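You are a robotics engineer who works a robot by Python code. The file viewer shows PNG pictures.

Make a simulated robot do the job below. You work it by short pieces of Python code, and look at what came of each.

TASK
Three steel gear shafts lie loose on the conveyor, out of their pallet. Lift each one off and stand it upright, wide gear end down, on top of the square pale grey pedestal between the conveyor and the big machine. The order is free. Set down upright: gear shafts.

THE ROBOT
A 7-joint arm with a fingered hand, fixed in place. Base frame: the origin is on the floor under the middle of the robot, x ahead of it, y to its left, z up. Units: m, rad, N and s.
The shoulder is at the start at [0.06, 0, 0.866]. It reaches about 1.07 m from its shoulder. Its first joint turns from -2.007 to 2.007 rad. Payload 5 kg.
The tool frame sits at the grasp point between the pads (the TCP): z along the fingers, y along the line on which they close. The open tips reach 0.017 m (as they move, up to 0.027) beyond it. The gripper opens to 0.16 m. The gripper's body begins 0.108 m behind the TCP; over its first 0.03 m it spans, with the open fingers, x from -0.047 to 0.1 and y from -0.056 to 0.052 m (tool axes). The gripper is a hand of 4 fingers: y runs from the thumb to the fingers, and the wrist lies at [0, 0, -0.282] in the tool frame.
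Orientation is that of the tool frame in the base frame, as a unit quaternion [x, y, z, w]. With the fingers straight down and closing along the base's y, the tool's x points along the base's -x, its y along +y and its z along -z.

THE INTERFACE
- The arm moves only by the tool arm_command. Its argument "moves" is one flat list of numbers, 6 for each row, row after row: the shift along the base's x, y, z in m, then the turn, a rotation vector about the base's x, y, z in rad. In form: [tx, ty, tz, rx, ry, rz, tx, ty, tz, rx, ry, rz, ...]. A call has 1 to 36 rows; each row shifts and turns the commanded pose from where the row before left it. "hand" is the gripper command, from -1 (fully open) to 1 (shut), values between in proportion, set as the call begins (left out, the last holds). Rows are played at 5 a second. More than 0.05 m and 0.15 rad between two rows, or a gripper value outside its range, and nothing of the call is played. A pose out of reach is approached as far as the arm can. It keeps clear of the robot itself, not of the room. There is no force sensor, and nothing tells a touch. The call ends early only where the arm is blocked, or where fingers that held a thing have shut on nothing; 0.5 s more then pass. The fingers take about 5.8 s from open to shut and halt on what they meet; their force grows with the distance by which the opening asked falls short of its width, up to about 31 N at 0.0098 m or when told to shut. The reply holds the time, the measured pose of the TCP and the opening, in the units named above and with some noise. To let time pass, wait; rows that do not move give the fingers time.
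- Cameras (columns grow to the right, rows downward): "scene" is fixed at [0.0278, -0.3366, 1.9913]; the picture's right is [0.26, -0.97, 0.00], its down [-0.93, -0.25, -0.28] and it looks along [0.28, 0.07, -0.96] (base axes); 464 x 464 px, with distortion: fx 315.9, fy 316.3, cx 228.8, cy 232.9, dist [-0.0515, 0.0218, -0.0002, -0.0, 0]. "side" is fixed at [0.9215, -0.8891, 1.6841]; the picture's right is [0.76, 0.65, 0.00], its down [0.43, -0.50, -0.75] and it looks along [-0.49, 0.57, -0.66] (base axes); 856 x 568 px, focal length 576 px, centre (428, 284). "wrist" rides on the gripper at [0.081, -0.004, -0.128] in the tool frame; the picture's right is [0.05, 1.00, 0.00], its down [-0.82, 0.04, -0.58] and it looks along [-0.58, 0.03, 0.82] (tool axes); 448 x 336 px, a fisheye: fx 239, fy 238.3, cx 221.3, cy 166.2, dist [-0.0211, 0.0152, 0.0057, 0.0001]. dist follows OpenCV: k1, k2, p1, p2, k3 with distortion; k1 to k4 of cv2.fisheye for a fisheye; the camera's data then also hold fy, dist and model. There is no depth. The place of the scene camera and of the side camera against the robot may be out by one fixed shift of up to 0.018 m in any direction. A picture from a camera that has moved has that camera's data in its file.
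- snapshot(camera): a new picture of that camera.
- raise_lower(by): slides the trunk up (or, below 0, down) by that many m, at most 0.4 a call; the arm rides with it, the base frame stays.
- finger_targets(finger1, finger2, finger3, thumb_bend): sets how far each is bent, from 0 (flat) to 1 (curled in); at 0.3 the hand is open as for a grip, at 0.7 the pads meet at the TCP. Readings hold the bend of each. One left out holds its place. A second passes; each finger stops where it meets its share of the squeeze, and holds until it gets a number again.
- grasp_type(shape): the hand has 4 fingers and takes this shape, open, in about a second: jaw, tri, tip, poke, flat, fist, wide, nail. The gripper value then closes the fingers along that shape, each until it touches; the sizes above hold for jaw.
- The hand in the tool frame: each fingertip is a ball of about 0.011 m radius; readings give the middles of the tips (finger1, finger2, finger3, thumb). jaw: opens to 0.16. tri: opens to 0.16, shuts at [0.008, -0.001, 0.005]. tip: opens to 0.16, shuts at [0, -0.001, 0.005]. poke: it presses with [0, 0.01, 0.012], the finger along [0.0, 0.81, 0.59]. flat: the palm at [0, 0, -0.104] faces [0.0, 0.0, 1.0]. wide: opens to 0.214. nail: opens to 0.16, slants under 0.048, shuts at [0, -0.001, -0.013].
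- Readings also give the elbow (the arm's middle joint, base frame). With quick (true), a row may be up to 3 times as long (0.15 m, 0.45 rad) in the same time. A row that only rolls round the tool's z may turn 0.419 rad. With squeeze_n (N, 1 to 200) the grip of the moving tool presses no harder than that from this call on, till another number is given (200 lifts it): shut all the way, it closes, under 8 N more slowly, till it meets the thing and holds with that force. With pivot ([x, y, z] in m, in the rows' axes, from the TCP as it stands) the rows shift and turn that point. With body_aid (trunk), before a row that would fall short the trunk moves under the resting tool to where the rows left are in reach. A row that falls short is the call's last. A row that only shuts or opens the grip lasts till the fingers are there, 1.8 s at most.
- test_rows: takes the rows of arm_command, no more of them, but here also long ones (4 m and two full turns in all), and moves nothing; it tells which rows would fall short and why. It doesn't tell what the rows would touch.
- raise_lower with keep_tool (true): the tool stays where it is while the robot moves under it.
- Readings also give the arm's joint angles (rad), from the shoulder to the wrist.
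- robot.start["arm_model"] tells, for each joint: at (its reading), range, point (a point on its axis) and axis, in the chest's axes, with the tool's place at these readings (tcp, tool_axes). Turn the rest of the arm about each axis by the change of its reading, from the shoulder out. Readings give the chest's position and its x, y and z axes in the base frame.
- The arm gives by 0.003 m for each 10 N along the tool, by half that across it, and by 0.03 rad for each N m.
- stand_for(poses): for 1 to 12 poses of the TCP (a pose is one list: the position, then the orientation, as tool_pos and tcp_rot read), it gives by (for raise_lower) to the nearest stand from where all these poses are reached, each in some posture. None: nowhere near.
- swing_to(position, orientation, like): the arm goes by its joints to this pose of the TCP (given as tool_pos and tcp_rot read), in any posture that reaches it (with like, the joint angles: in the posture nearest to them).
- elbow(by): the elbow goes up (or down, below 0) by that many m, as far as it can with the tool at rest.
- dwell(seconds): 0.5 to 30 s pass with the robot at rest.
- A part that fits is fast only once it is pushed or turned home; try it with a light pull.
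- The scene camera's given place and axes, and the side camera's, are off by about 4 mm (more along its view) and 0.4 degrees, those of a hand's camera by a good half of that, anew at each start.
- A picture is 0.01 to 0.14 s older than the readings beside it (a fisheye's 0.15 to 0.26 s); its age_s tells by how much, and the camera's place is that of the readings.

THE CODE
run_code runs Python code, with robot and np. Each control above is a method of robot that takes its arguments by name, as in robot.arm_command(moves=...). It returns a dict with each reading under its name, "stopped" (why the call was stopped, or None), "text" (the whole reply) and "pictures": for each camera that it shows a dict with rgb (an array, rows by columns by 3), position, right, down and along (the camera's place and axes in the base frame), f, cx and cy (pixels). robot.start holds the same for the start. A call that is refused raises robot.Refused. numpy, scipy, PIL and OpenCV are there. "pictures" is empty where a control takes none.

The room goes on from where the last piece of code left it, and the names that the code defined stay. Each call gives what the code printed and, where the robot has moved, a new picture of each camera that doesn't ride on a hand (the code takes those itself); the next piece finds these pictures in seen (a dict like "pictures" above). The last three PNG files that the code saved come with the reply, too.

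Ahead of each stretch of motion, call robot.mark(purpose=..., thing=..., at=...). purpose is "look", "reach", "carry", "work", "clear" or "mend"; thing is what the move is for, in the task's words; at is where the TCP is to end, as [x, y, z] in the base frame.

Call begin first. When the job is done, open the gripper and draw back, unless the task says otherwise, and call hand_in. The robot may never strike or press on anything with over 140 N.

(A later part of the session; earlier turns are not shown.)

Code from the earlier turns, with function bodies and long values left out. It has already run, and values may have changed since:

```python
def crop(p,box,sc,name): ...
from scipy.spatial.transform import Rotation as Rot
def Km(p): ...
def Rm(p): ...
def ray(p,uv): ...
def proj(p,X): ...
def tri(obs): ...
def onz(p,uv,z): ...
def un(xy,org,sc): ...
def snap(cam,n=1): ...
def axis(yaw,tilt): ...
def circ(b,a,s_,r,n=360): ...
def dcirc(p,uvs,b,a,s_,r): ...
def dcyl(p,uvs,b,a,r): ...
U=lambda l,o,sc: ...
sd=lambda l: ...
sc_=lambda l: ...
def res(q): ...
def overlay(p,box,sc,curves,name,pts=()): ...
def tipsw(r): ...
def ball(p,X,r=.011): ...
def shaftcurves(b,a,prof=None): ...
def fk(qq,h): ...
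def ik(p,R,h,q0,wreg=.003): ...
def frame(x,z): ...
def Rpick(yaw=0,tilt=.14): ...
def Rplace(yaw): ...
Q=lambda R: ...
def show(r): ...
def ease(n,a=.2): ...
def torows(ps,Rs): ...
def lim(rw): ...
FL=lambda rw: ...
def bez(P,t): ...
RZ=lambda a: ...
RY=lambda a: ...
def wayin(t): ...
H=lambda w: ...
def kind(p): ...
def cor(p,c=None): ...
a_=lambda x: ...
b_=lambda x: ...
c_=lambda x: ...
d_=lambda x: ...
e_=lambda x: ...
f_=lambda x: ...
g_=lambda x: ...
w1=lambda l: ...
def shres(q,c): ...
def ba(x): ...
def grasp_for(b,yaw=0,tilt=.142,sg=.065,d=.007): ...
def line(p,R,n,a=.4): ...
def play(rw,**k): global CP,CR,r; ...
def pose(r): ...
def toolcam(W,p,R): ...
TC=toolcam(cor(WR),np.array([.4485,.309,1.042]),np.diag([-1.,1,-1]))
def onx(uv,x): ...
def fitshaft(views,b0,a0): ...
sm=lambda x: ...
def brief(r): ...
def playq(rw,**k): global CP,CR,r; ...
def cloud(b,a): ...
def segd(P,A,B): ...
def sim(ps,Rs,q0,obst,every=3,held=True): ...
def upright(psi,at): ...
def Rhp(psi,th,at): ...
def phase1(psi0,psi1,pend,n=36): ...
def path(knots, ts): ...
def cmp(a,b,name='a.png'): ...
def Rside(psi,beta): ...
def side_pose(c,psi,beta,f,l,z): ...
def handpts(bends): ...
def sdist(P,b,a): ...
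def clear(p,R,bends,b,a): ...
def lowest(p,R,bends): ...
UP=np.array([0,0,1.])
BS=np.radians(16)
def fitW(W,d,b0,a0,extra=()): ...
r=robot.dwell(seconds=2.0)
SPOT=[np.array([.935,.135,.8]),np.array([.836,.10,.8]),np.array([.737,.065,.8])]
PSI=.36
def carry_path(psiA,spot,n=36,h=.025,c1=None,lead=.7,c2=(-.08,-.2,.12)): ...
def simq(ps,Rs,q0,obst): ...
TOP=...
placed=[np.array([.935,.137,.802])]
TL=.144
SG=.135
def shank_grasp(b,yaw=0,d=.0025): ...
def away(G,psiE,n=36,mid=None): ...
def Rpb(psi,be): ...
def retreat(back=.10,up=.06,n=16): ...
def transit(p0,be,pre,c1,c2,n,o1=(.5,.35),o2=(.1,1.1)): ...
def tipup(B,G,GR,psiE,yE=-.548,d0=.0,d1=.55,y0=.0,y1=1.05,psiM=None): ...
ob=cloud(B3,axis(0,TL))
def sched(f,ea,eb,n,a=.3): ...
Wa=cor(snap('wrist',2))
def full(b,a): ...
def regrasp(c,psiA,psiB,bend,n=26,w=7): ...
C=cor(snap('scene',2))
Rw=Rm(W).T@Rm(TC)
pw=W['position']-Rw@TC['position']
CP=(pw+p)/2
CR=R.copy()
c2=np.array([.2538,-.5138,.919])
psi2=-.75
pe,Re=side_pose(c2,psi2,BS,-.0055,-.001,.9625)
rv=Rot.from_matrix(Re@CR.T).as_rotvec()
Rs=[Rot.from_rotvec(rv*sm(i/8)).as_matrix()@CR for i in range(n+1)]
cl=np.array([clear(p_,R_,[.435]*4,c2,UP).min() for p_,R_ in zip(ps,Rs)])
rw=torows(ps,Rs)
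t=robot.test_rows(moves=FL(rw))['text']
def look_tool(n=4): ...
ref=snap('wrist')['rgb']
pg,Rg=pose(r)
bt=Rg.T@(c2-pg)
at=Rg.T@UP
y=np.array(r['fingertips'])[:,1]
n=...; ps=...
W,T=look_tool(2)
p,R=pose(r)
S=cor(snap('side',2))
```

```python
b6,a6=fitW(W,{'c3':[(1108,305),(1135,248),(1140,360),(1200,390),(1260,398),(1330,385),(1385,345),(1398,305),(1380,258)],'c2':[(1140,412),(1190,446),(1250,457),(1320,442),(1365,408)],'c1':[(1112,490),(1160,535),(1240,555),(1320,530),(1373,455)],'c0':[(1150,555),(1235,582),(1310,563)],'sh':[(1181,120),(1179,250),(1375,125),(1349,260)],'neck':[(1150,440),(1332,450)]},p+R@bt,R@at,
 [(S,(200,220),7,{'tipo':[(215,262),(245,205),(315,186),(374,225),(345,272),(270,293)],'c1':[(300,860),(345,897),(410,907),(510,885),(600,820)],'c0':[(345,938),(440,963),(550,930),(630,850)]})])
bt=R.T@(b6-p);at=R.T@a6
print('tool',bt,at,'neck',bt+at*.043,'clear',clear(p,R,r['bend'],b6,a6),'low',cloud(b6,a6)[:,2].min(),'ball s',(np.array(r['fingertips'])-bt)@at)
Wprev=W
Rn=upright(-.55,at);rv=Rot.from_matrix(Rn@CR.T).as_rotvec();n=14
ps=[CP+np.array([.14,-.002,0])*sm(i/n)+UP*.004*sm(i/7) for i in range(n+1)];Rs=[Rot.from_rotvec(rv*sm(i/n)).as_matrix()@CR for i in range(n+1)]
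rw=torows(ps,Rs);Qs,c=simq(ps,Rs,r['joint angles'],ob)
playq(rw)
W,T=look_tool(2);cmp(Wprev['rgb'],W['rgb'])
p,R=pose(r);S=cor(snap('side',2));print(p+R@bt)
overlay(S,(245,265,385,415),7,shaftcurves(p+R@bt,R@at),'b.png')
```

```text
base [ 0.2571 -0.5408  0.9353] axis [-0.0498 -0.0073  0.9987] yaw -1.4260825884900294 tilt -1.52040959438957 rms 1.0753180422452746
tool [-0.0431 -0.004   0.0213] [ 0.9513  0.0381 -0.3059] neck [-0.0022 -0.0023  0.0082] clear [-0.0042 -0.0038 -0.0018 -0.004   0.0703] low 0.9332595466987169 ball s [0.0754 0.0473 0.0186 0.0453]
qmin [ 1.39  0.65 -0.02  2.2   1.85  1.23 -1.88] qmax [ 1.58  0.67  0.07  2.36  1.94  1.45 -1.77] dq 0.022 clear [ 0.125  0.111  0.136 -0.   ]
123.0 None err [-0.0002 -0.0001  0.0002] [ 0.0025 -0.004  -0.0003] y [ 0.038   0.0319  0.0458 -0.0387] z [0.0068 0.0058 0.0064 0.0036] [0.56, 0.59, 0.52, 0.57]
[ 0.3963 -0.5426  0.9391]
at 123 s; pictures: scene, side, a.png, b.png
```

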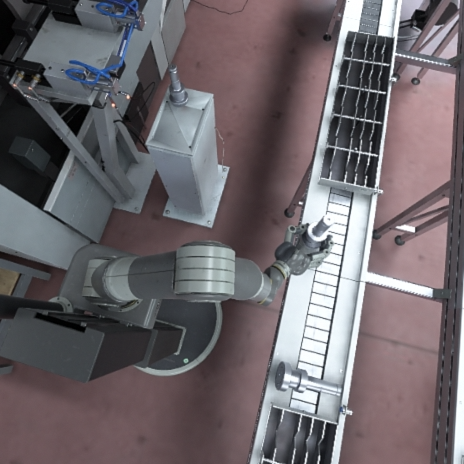

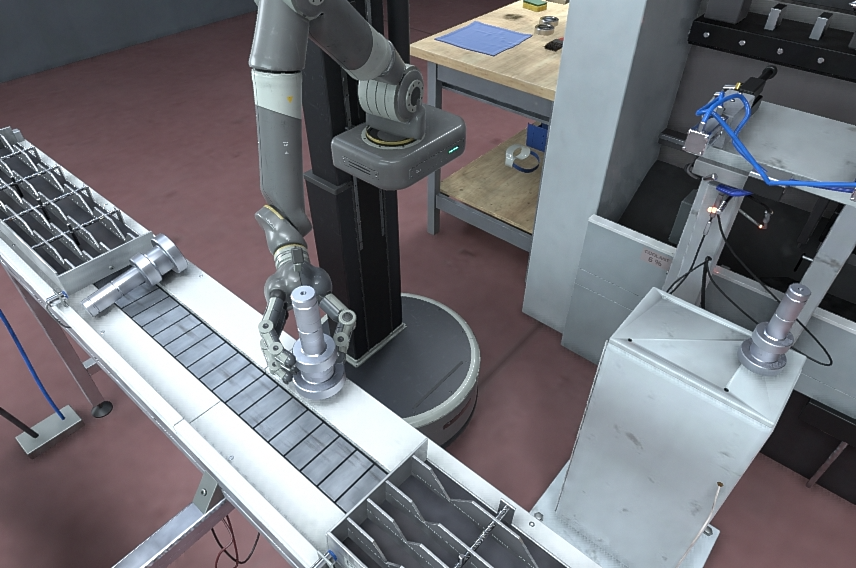

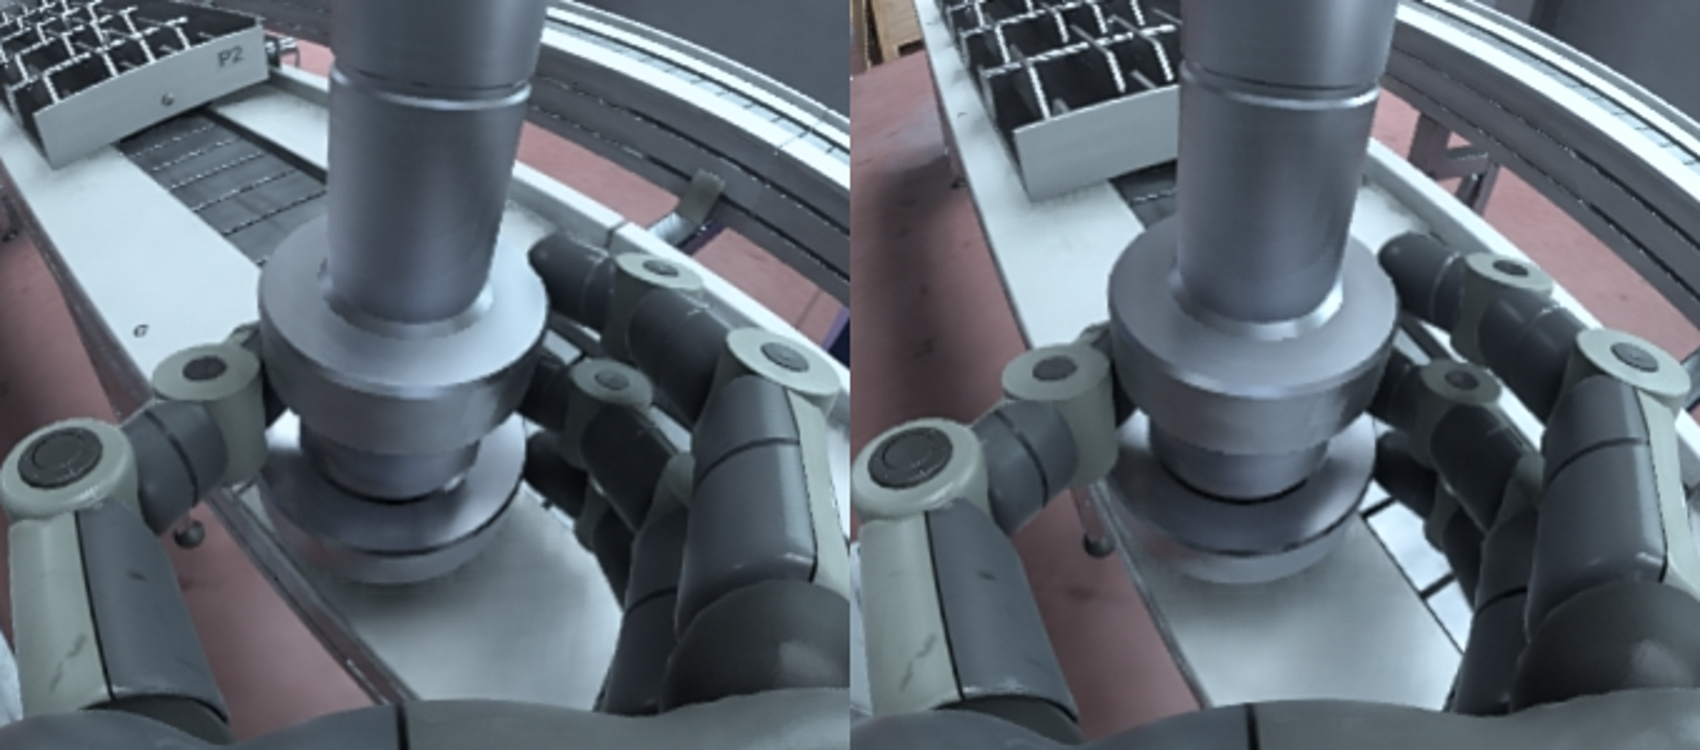

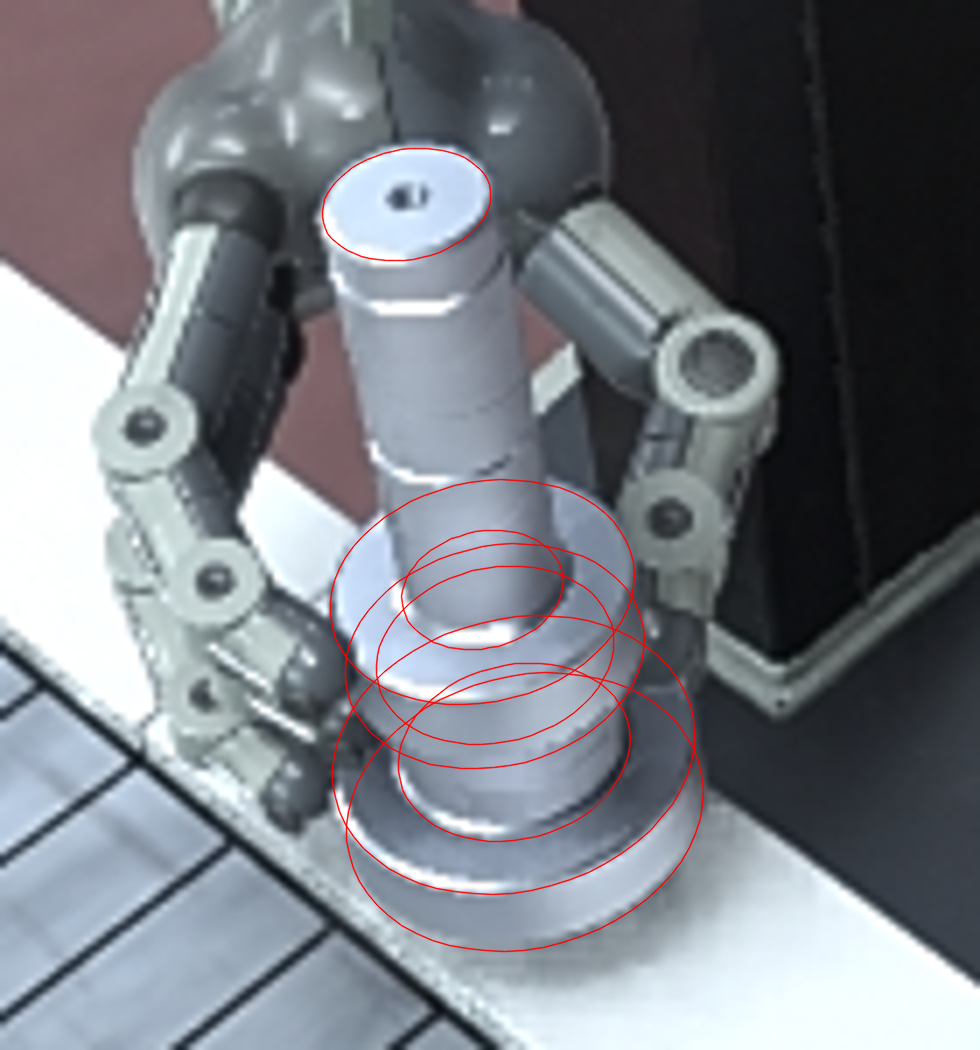

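```python
placed[0]=np.array([.933,.137,.802]);SPOT[1]=np.array([.834,.098,.802]);SPOT[2]=np.array([.736,.062,.802])
ps,Rs=carry_path(-.55,SPOT[1],h=.02,c1=[.12,.16,.04],lead=.5,c2=(-.08,-.17,.11));rw=torows(ps,Rs);t=robot.test_rows(moves=FL(rw))['text'];print(lim(rw),t)
Qs,c=simq(ps,Rs,r['joint angles'],np.vstack([ob,cloud(placed[0],UP)]))
gap=min(sdist(cloud(p_+R_@bt,R_@at),placed[0],UP).min() for p_,R_ in zip(ps,Rs));hc=min(clear(p_,R_,r['bend'],placed[0],UP).min() for p_,R_ in zip(ps,Rs));print(gap,hc,lowest(ps[-1]-UP*.02,Rs[-1],r['bend']))
if t.startswith('every') and Qs[:,4].max()<2.8 and c[:3].min()>.03 and gap>.015 and hc>.02:
    Wprev=W;playq(rw);print(r['joint angles'])
    W,T=look_tool(2);cmp(Wprev['rgb'],W['rgb'])
    p,R=pose(r);S=cor(snap('side',2));print(p+R@bt)
    overlay(S,(620,220,840,430),5,shaftcurves(p+R@bt,R@at)+[TOP],'b.png')
```

```text
(36, np.float64(0.035), np.float64(0.0427)) every row is in reach
fingertips at the last pose, as now bent (base frame): [[0.856, 0.065, 0.897], [0.845, 0.066, 0.868], [0.842, 0.048, 0.84], [0.817, 0.131, 0.866]]
qmin [ 0.39  0.61  0.08  1.76  1.86  0.95 -2.13] qmax [ 1.4   1.15  0.46  2.34  2.43  1.23 -1.77] dq 0.054 clear [ 0.112  0.166  0.176 -0.   ]
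0.024039241715489136 0.06458281918153956 [0.8668 0.838  0.81   0.8365 0.8223]
130.7 None err [-0.0013  0.0019 -0.0009] [ 0.0003 -0.008  -0.0046] y [ 0.038   0.0319  0.0458 -0.0387] z [0.0068 0.0058 0.0064 0.0036] [0.56, 0.59, 0.52, 0.57]
[0.389, 1.152, 0.471, 1.772, 2.433, 0.976, -2.161]
[0.8331 0.0999 0.8211]
at 131 s; pictures: scene, side, a.png, b.png
```

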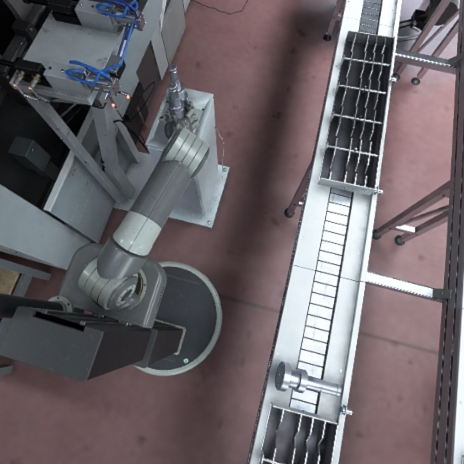

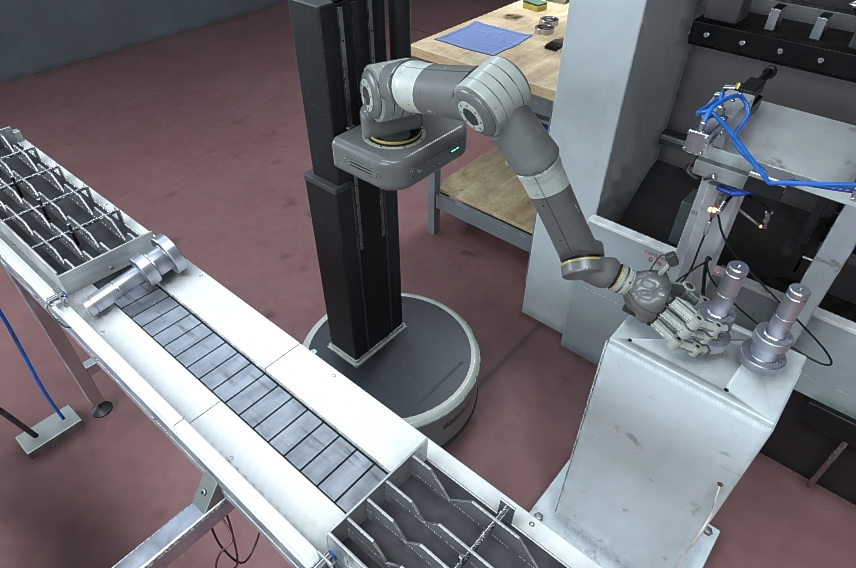

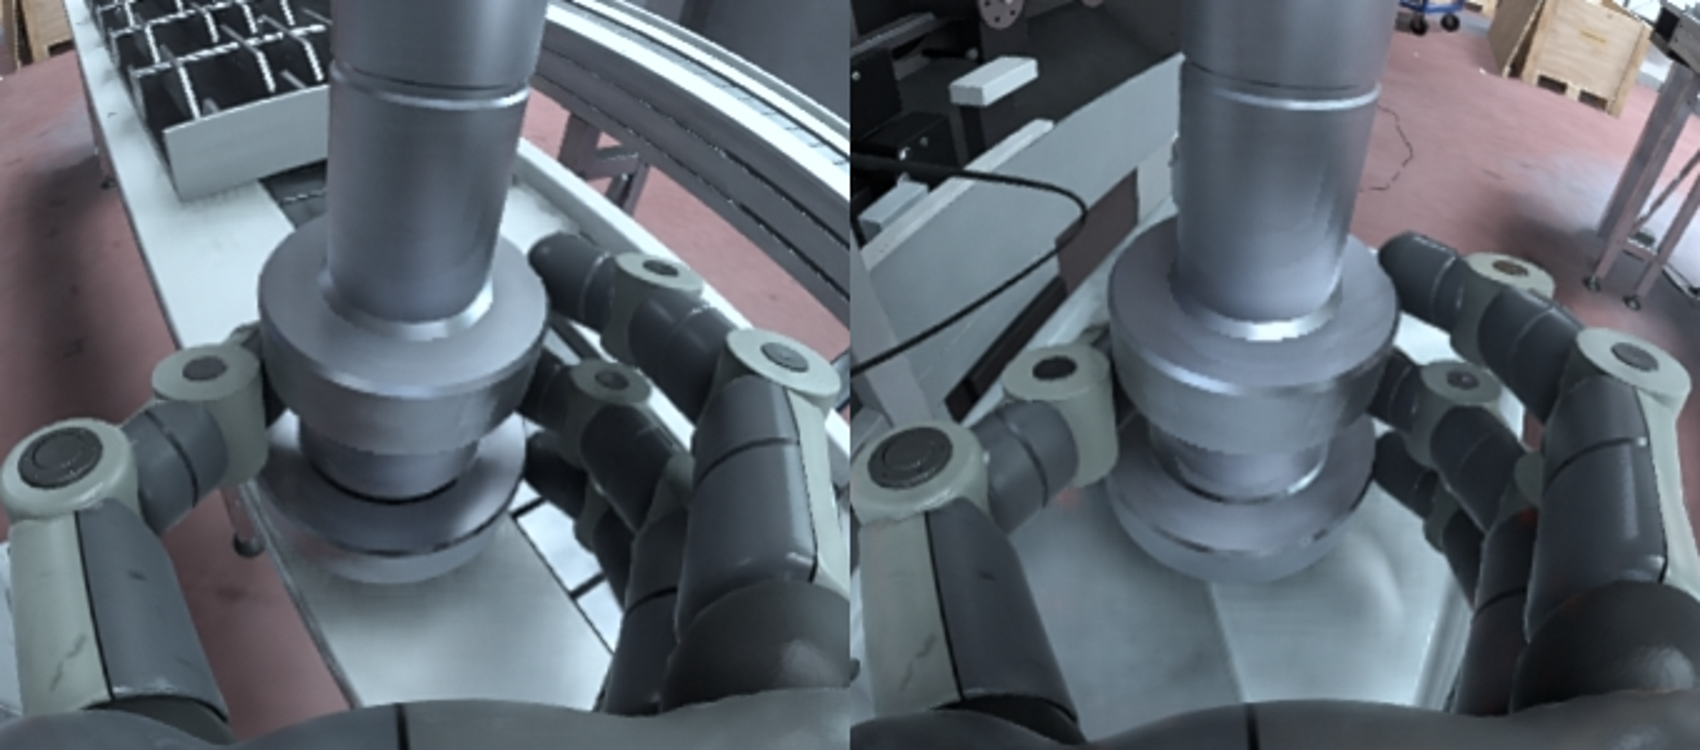

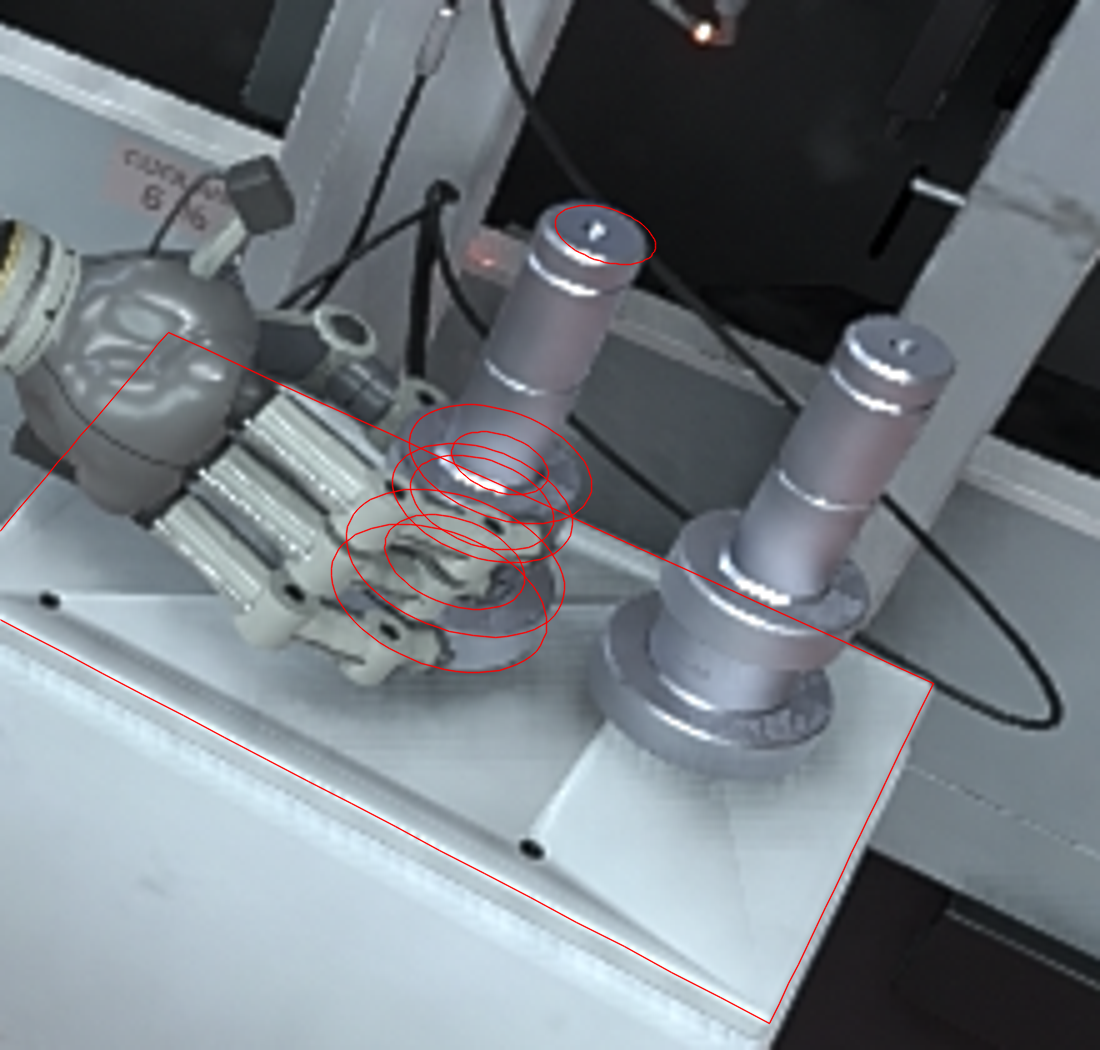

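```python
Wprev=W
wts=np.array([2,4,4,4,3,2,2,2,1.]);wts/=wts.sum()
playq(np.outer(wts,[.002,0,-.024,0,0,0]))
p,R=pose(r);print('base',p+R@bt)
W,T=look_tool(2);cmp(Wprev['rgb'],W['rgb'])
placed.append(np.r_[(p+R@bt)[:2],.802])
B3=np.array([-.0655,-.5225,.9612]);G,GR=shank_grasp(B3,d=.001)
pallet=np.array([[x,y,z] for x in(-.15,-.2,-.25,-.3) for y in np.linspace(-.72,-.52,21) for z in(.93,.95,.968)])
for kw in[dict(psiE=-.85,psiM=-.5,y0=-.1,y1=.5,d0=.05,d1=.65),dict(psiE=-.85,psiM=-.3,y0=-.1,y1=.3,d0=.1,d1=.65),dict(psiE=-.8,psiM=-.18,y0=-.1,y1=.25,d0=.12,d1=.65),dict(psiE=-1.1,psiM=-.5,y0=-.1,y1=.35,d0=.08,d1=.65)]:
    f3=tipup(B3,G,GR,yE=-.553,**kw);es=np.r_[sched(f3,-TL,.7,34),sched(f3,.7,np.pi/2,19)[1:]]
    pp=[f3(e) for e in es];ps=[x[0] for x in pp];Rs=[x[1] for x in pp];print(kw,lim(torows(ps,Rs)))
    Qs,c=simq(ps,Rs,[1.5,1.04,-.59,1.02,.05,1.62,.7],pallet);print(Qs[-1].round(2))
```

```text
132.8 None err [-0.0008  0.0013  0.0004] [ 0.0046 -0.0025  0.0017] y [ 0.038   0.0319  0.0458 -0.0387] z [0.0068 0.0058 0.0064 0.0036] [0.56, 0.59, 0.52, 0.57]
base [0.8353 0.0995 0.7984]
drag 0.10386871280180679 end [-0.018  -0.553   0.9173]
{'psiE': -0.85, 'psiM': -0.5, 'y0': -0.1, 'y1': 0.5, 'd0': 0.05, 'd1': 0.65} (53, np.float64(0.0088), np.float64(0.0721))
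qmin [ 1.37  0.52 -0.61  1.07  0.01  0.98 -2.  ] qmax [1.95 1.02 0.01 2.14 1.18 2.12 0.69] dq 0.102 clear [ 0.048  0.08   0.13  -0.   ]
[ 1.95  0.78 -0.31  2.13  1.13  2.12 -2.  ]
drag 0.20381055982965113 end [ 0.0983 -0.553   0.9173]
{'psiE': -0.85, 'psiM': -0.3, 'y0': -0.1, 'y1': 0.3, 'd0': 0.1, 'd1': 0.65} (53, np.float64(0.0146), np.float64(0.0858))
qmin [ 1.36  0.51 -0.61  1.07  0.01  1.02 -2.03] qmax [1.95 1.02 0.13 2.31 1.45 1.86 0.69] dq 0.104 clear [ 0.048  0.105  0.126 -0.   ]
[ 1.95  0.69 -0.04  2.31  1.42  1.86 -2.03]
drag 0.3474012425050037 end [ 0.2463 -0.553   0.9173]
{'psiE': -0.8, 'psiM': -0.18, 'y0': -0.1, 'y1': 0.25, 'd0': 0.12, 'd1': 0.65} (53, np.float64(0.021), np.float64(0.1205))
qmin [ 1.35  0.48 -0.6   1.07  0.01  0.96 -2.13] qmax [1.95 1.02 0.36 2.37 1.82 1.6  0.68] dq 0.134 clear [ 0.048  0.133  0.187 -0.   ]
[ 1.95  0.72  0.35  2.37  1.78  1.6  -2.13]
drag 0.13636072258983475 end [ 0.029  -0.553   0.9173]
{'psiE': -1.1, 'psiM': -0.5, 'y0': -0.1, 'y1': 0.35, 'd0': 0.08, 'd1': 0.65} (53, np.float64(0.0106), np.float64(0.0884))
qmin [ 1.37  0.51 -0.61  1.07  0.01  1.   -2.1 ] qmax [1.95 1.02 0.04 2.4  1.62 1.93 0.69] dq 0.108 clear [ 0.048  0.101  0.142 -0.   ]
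[ 1.95  0.68 -0.11  2.4   1.57  1.93 -2.1 ]
at 133 s; pictures: scene, side, a.png
```

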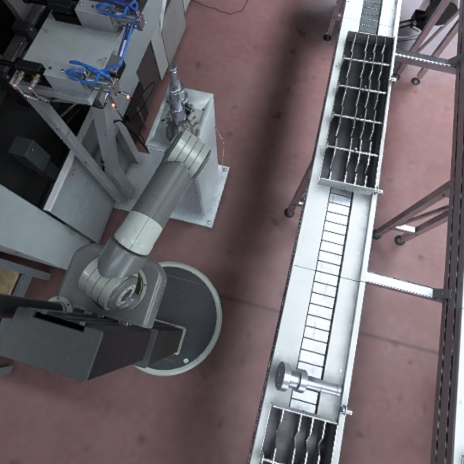

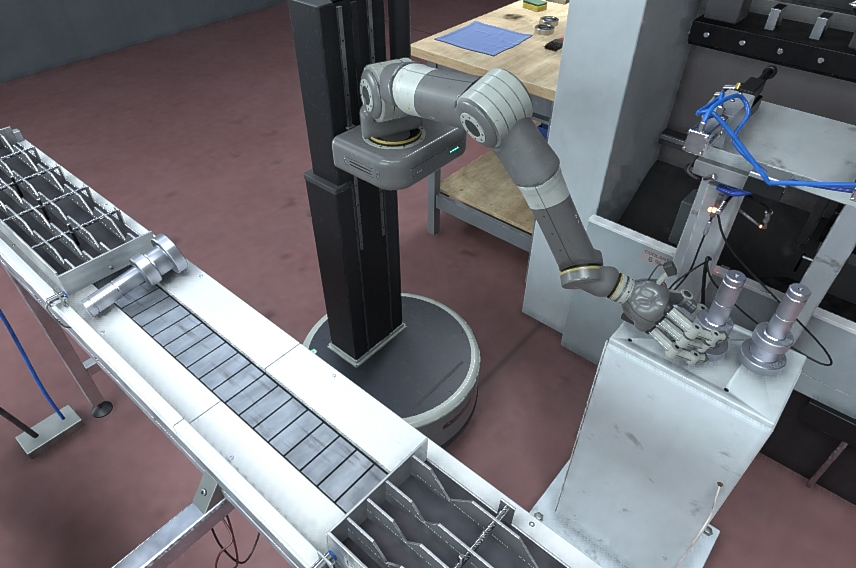

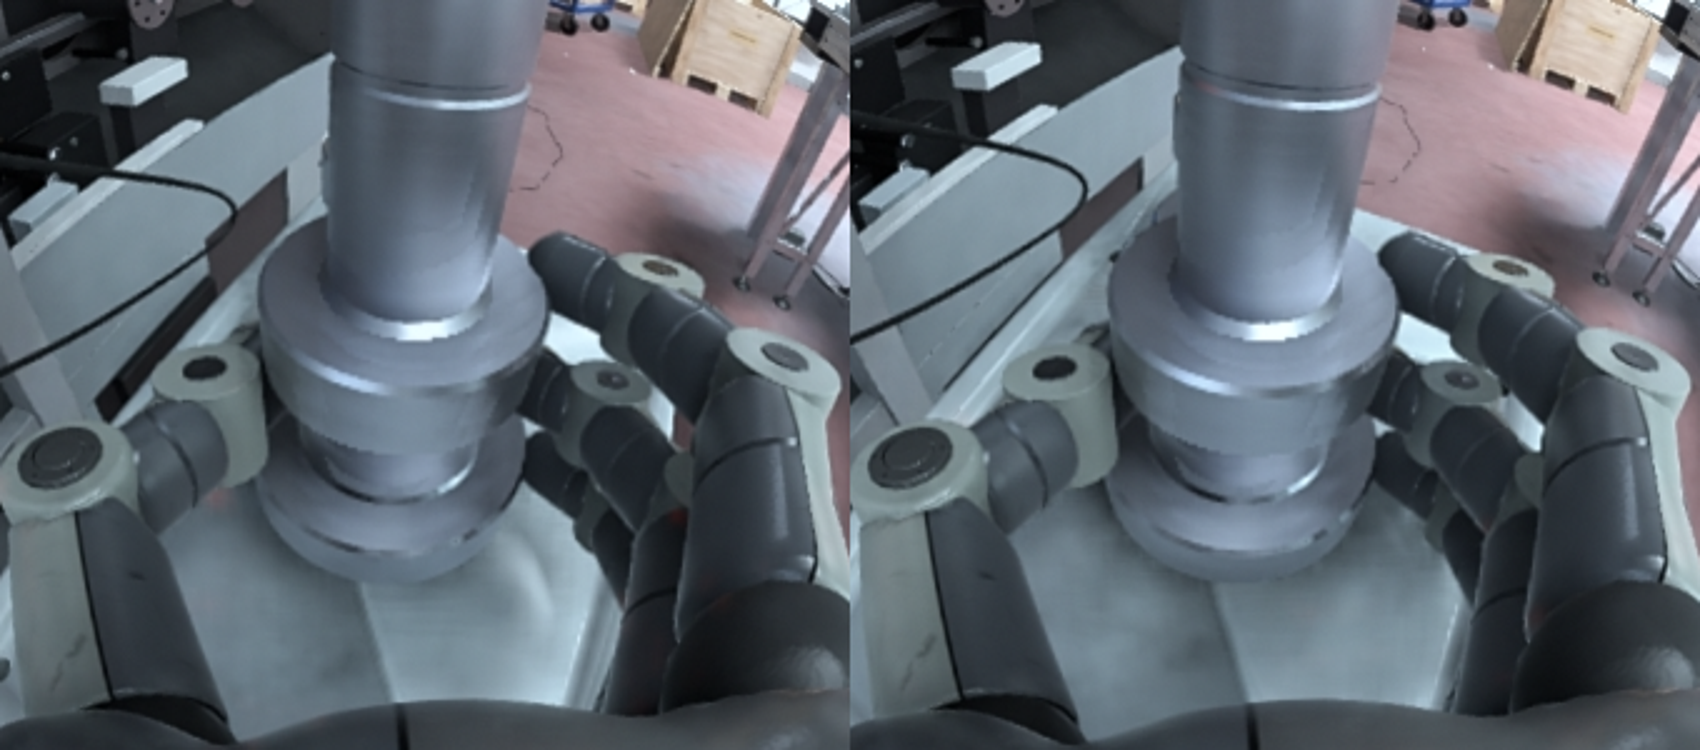

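```python
playq([[0,0,-.002,0,0,0]]*2)
if r['tool_pos'][2]-CP[2]<.0022: playq([[0,0,-.0015,0,0,0]]*2)
p,R=pose(r);print('base',p+R@bt)
G,GR=shank_grasp(B3,d=.0008)
pa,Ra,be=retreat(back=.09);pre=G+[0,0,.075]
pb,Rb=transit(pa[-1],be,pre,[.64,-.12,1.0],[.25,-.66,1.16],36,o1=(.45,.3),o2=(-.15,1.1))
ra=torows(pa,Ra);rb=torows(pb,Rb);print(lim(ra),lim(rb))
t=robot.test_rows(moves=FL(np.r_[torows(pa[::8],Ra[::8]),torows(pb[::2],Rb[::2])]))['text'];print(t)
ob=np.vstack([pallet,cloud(B3,axis(0,TL))]+[cloud(b,UP) for b in placed])
Qs,c=simq(pa+pb,Ra+Rb,r['joint angles'],ob);print(Qs[17::4].round(2))
print(np.round([clear(pa[i],Ra[i],np.maximum(np.array(r['bend'])-.069*.2*max(i-1,0),.45),placed[1],UP).min() for i in range(len(pa))],3))
cl=np.array([min(clear(p_,R_,[.48]*4,b,a).min() for b,a in[(placed[1],UP),(B3,axis(0,TL))]) for p_,R_ in zip(pb,Rb)]);print(cl.min(),np.array(pb)[::3])
```

```text
133.5 None err [-0.0008  0.0013  0.0041] [ 0.0067 -0.005   0.003 ] y [ 0.038   0.0319  0.0458 -0.0387] z [0.0068 0.0058 0.0064 0.0036] [0.56, 0.59, 0.52, 0.57]
base [0.8354 0.0996 0.7981]
(16, np.float64(0.018), np.float64(0.0073)) (36, np.float64(0.0447), np.float64(0.112))
every row is in reach
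fingertips at the last pose, as now bent (base frame): [[-0.105, -0.685, 1.009], [-0.099, -0.656, 1.014], [-0.113, -0.626, 1.018], [-0.028, -0.656, 1.016]]
qmin [ 0.37  0.19 -0.59  1.01 -0.11  0.83 -2.16] qmax [1.47 1.21 0.47 2.37 2.41 1.74 0.64] dq 0.126 clear [ 0.004  0.106  0.177 -0.   ]
[[ 0.51  0.99  0.47  2.06  2.35  1.1  -2.16]
 [ 0.66  0.87  0.46  2.17  2.2   1.06 -2.05]
 [ 0.95  0.58  0.39  2.34  1.89  0.94 -1.71]
 [ 1.16  0.32  0.25  2.36  1.45  0.85 -1.22]
 [ 1.25  0.2   0.06  2.25  0.99  0.83 -0.73]
 [ 1.26  0.22 -0.11  2.06  0.57  0.85 -0.25]
 [ 1.23  0.34 -0.31  1.81  0.23  0.98  0.16]
 [ 1.25  0.56 -0.47  1.5   0.03  1.23  0.43]
 [ 1.38  0.82 -0.57  1.17 -0.07  1.57  0.58]
 [ 1.47  0.94 -0.59  1.01 -0.11  1.74  0.64]]
[-0.006 -0.006 -0.002  0.001  0.004  0.007  0.009  0.011  0.013  0.015
  0.02   0.027  0.037  0.048  0.059  0.067  0.07 ]
0.048258767751030954 [[ 0.7459  0.0617  0.9056]
 [ 0.7246  0.0265  0.9227]
 [ 0.6652 -0.0631  0.9598]
 [ 0.5894 -0.1666  0.996 ]
 [ 0.5109 -0.2641  1.0252]
 [ 0.4304 -0.3545  1.0481]
 [ 0.3484 -0.4367  1.0644]
 [ 0.2652 -0.5091  1.0736]
 [ 0.1817 -0.5697  1.075 ]
 [ 0.099  -0.616   1.0677]
 [ 0.0191 -0.6454  1.0511]
 [-0.0434 -0.656   1.0306]
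 [-0.0665 -0.6567  1.021 ]]
at 134 s; pictures: scene, side
```

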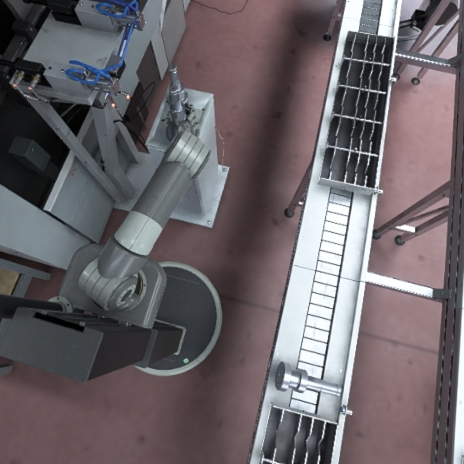

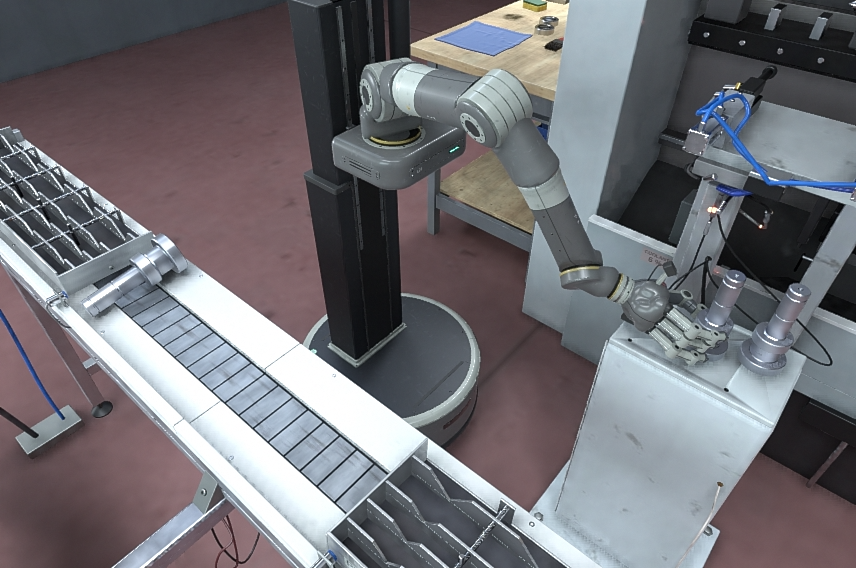

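```python
def retreat(back=.09,up=.06,n=15):
    c=CP;h=np.array([np.cos(PSI),np.sin(PSI),0]);be=-np.arcsin(CR[2,2]);dR=Rot.from_matrix(Rpb(PSI,be).T@CR).as_rotvec()
    ps=[c+np.array([0,0,.004])*sm((i-2)/5)+(-h*back+np.array([0,0,up]))*sm((i-6)/(n-6)) for i in range(n+1)]
    return ps,[Rpb(PSI,be)@Rot.from_rotvec(dR*(1-sm((i-7)/(n-7)))).as_matrix() for i in range(n+1)],be
pa,Ra,be=retreat();ra=torows(pa,Ra);ra[0,2]+=.0002;ra[1,2]+=.0002;ra[5,2]-=.0004
print(pa[-1]-pb[0])
robot.mark(purpose="clear",thing="second gear shaft",at=FL(pa[-1]))
playq(ra,hand=H(.10))
if r['stopped'] is None:
    robot.mark(purpose="reach",thing="third gear shaft",at=FL(G))
    playq(rb,hand=H(.054));print(r['joint angles'])
W,T=look_tool(3)
def full(b,a): return shaftcurves(b,a)+[circ(b,a,.1265,.0177,60)]
overlay(W,(0,0,448,336),3,full(B3,axis(0,TL))+[ball(W,X) for X in tipsw(r)]+[np.linspace([-.15,-.72,.968],[-.15,-.52,.968],20)],'a.png')
S=cor(snap('side',2));overlay(S,(660,250,840,430),6,shaftcurves(placed[1],UP)+[TOP],'b.png')
```

```text
[0. 0. 0.]
138.7 None err [ 0.0001  0.0004 -0.0021] [ 0.0054 -0.0025  0.0019] y [ 0.0593  0.0619  0.0608 -0.0623] z [0.0057 0.0054 0.0056 0.004 ] [0.45, 0.45, 0.45, 0.45]
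146.3 None err [-0.0018 -0.0007 -0.0007] [-0.0053  0.0029 -0.0012] y [ 0.0373  0.0367  0.038  -0.0382] z [0.0052 0.0063 0.0061 0.0045] [0.57, 0.57, 0.56, 0.57]
[1.477, 0.932, -0.571, 1.021, -0.117, 1.717, 0.653]
at 146 s; pictures: scene, side, a.png, b.png
```

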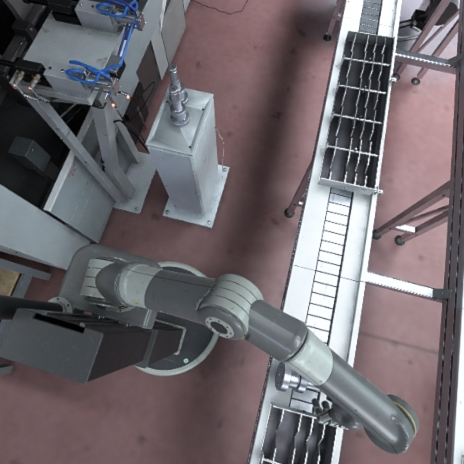

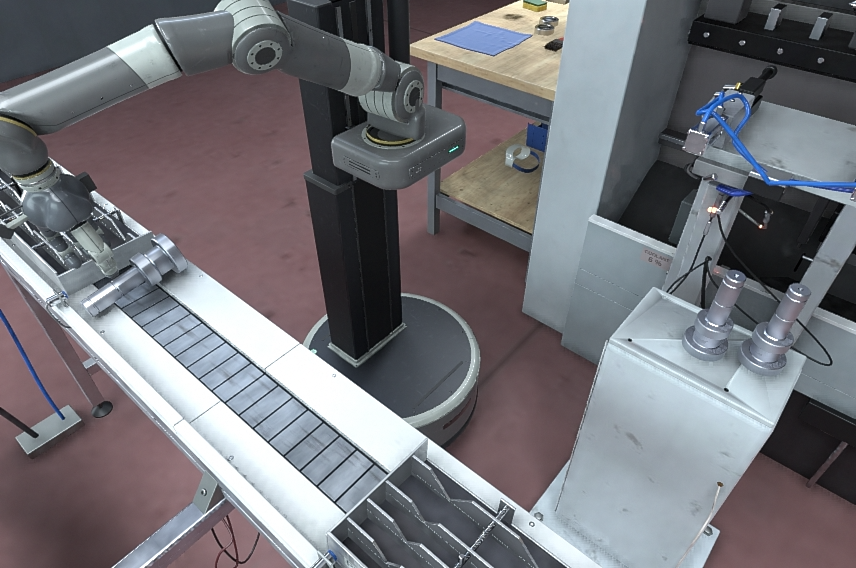

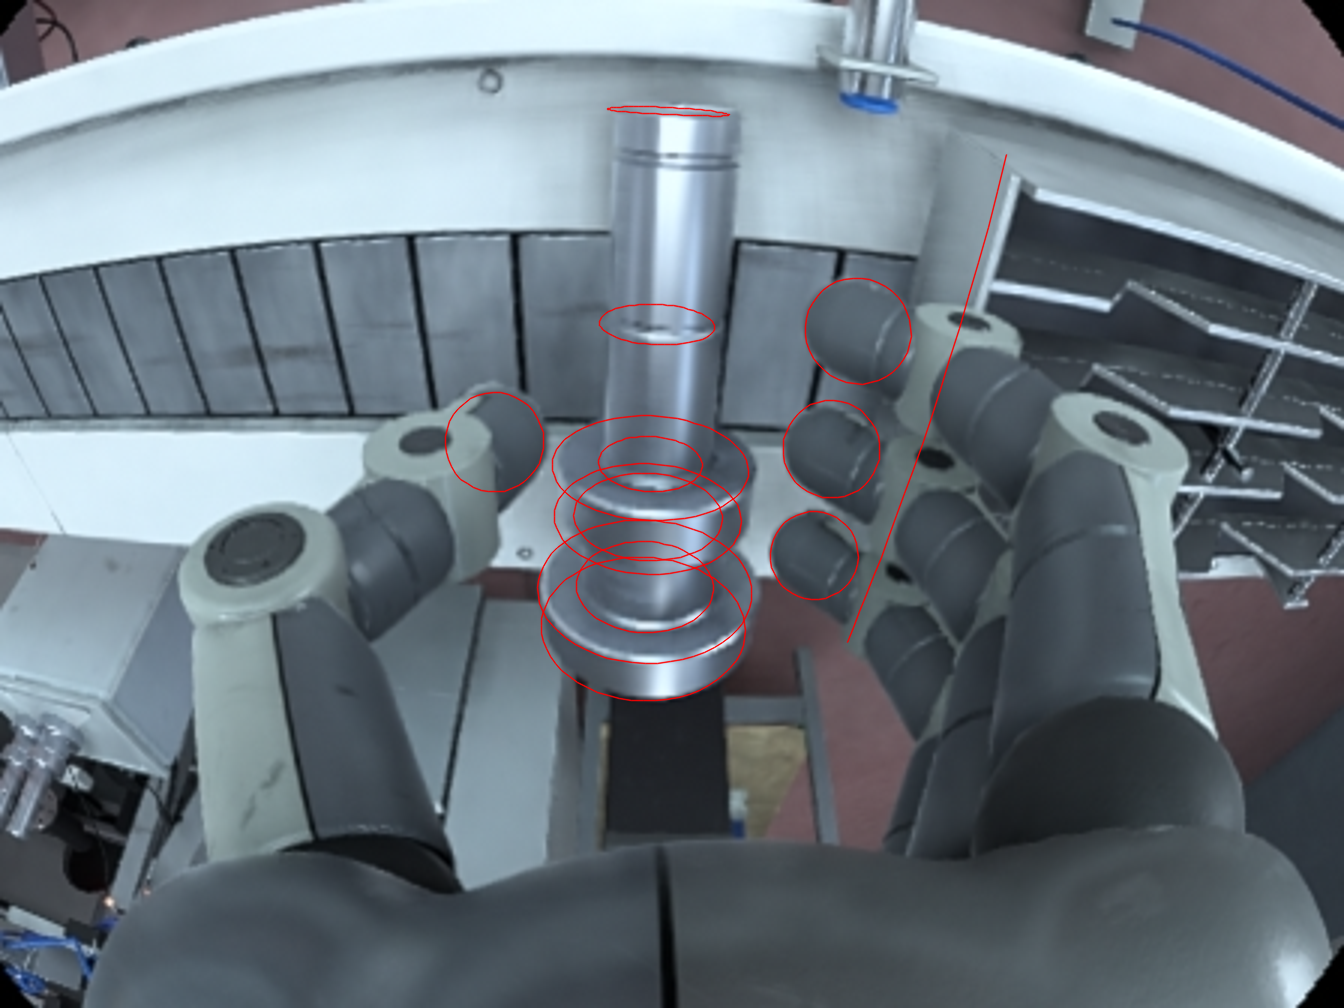

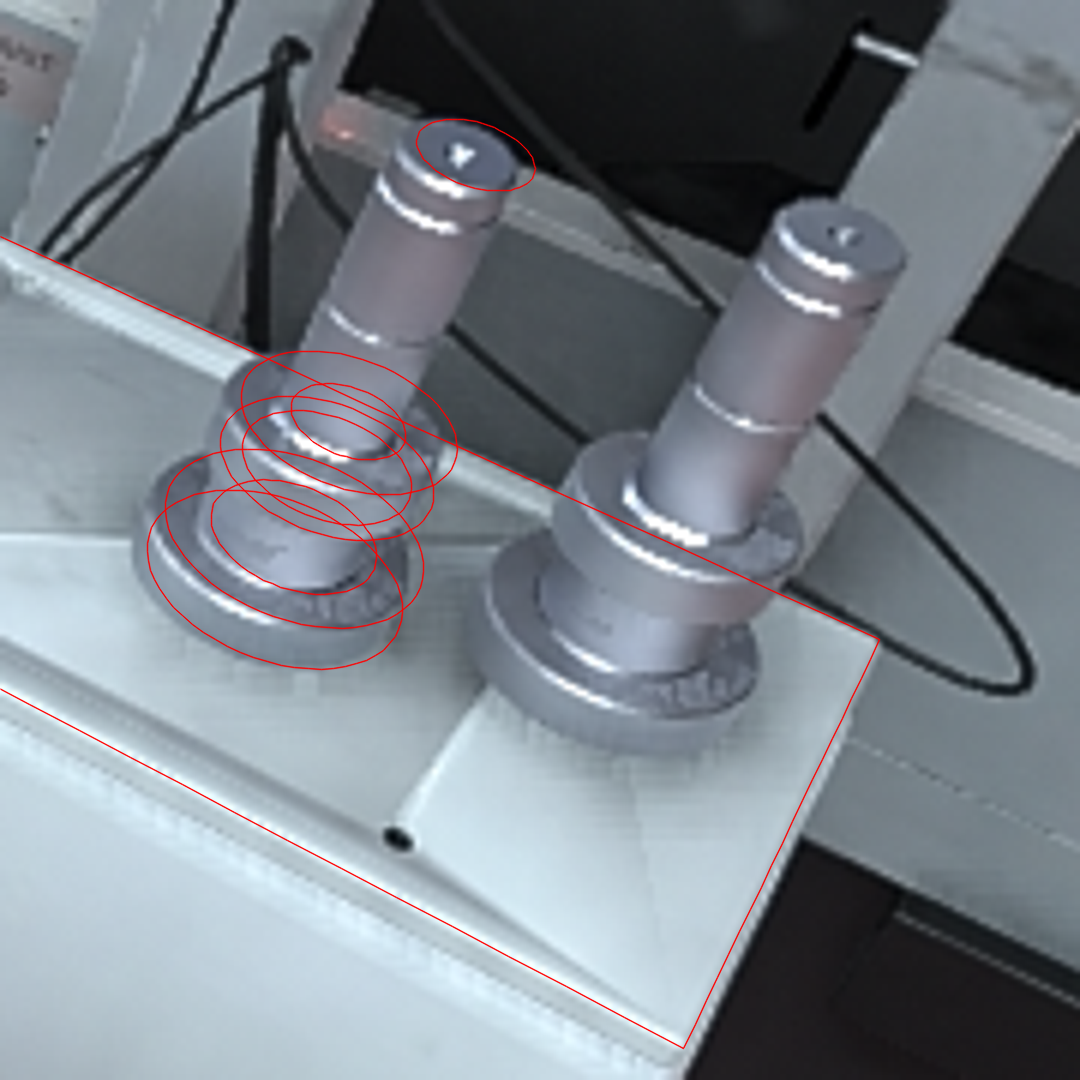

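```python
B3=np.array([-.068,-.5235,.9612])
S=cor(snap('side',3));W=cor(snap('wrist',6))
overlay(W,(160,20,290,245),5,full(B3,axis(0,TL)),'a.png');overlay(S,(70,220,200,330),8,full(B3,axis(0,TL))+[ball(S,tipsw(r)[3])],'b.png')
```

```text
at 146 s; pictures: a.png, b.png
```

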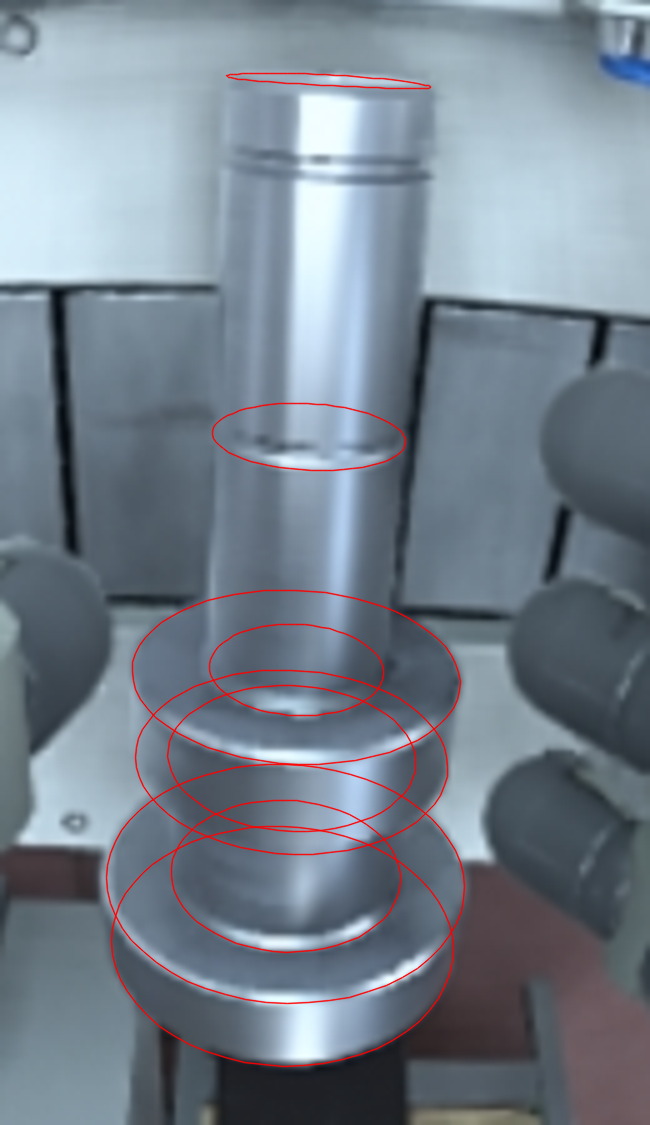

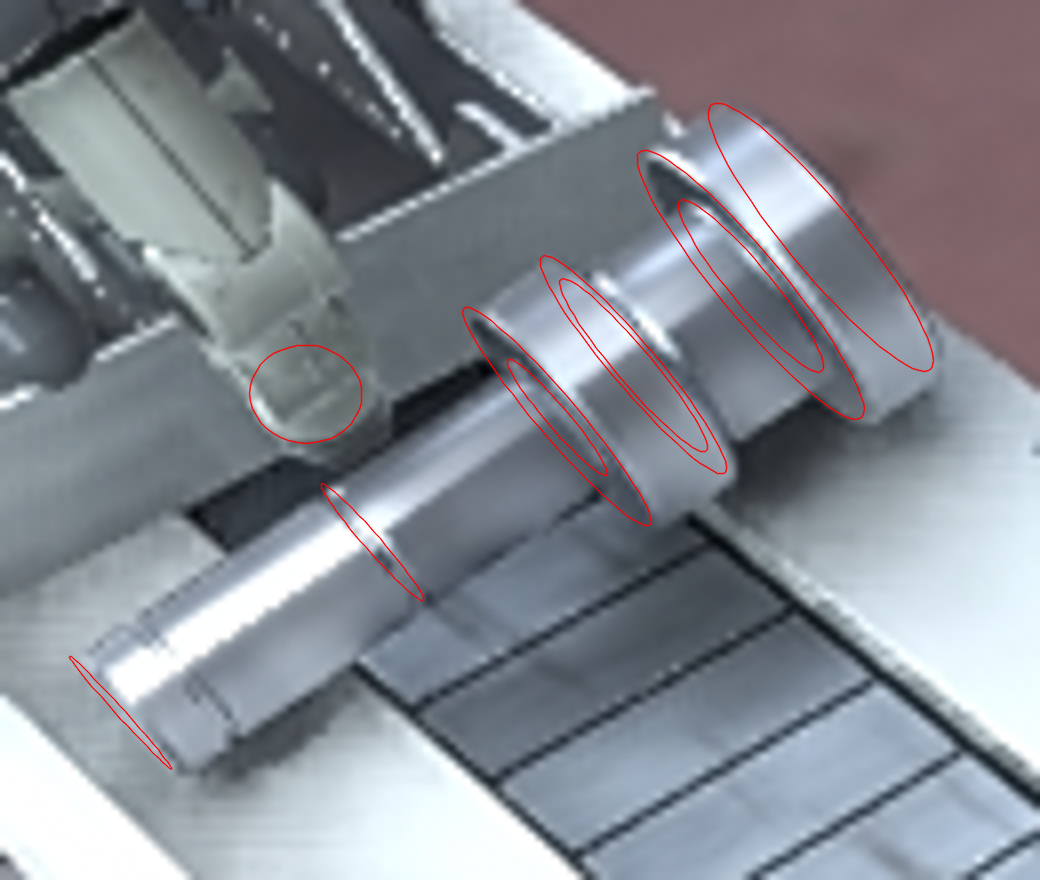

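```python
G,GR=shank_grasp(B3,d=.0005)
playq(line(G+[.0008,0,0],GR,7));p,R=pose(r)
W,T=look_tool(4);Rw=Rm(W).T@Rm(TC);pw=W['position']-Rw@TC['position'];print(R.T@(B3+axis(0,TL)*SG-p),pw,p)
cmp(Wa['rgb'],W['rgb'])
S=cor(snap('side',3));overlay(S,(70,220,200,330),8,full(B3,axis(0,TL))+[ball(S,tipsw(r)[3])],'b.png')
```

```text
148.2 None err [-0.0006 -0.0002  0.0001] [-0.0053  0.0027  0.0016] y [ 0.0373  0.0367  0.038  -0.0382] z [0.0052 0.0063 0.0061 0.0045] [0.57, 0.57, 0.56, 0.57]
[-0.0002 -0.0008  0.0046] [-0.0692 -0.6608  0.9448] [-0.0688 -0.6579  0.9464]
at 148 s; pictures: scene, side, a.png, b.png
```

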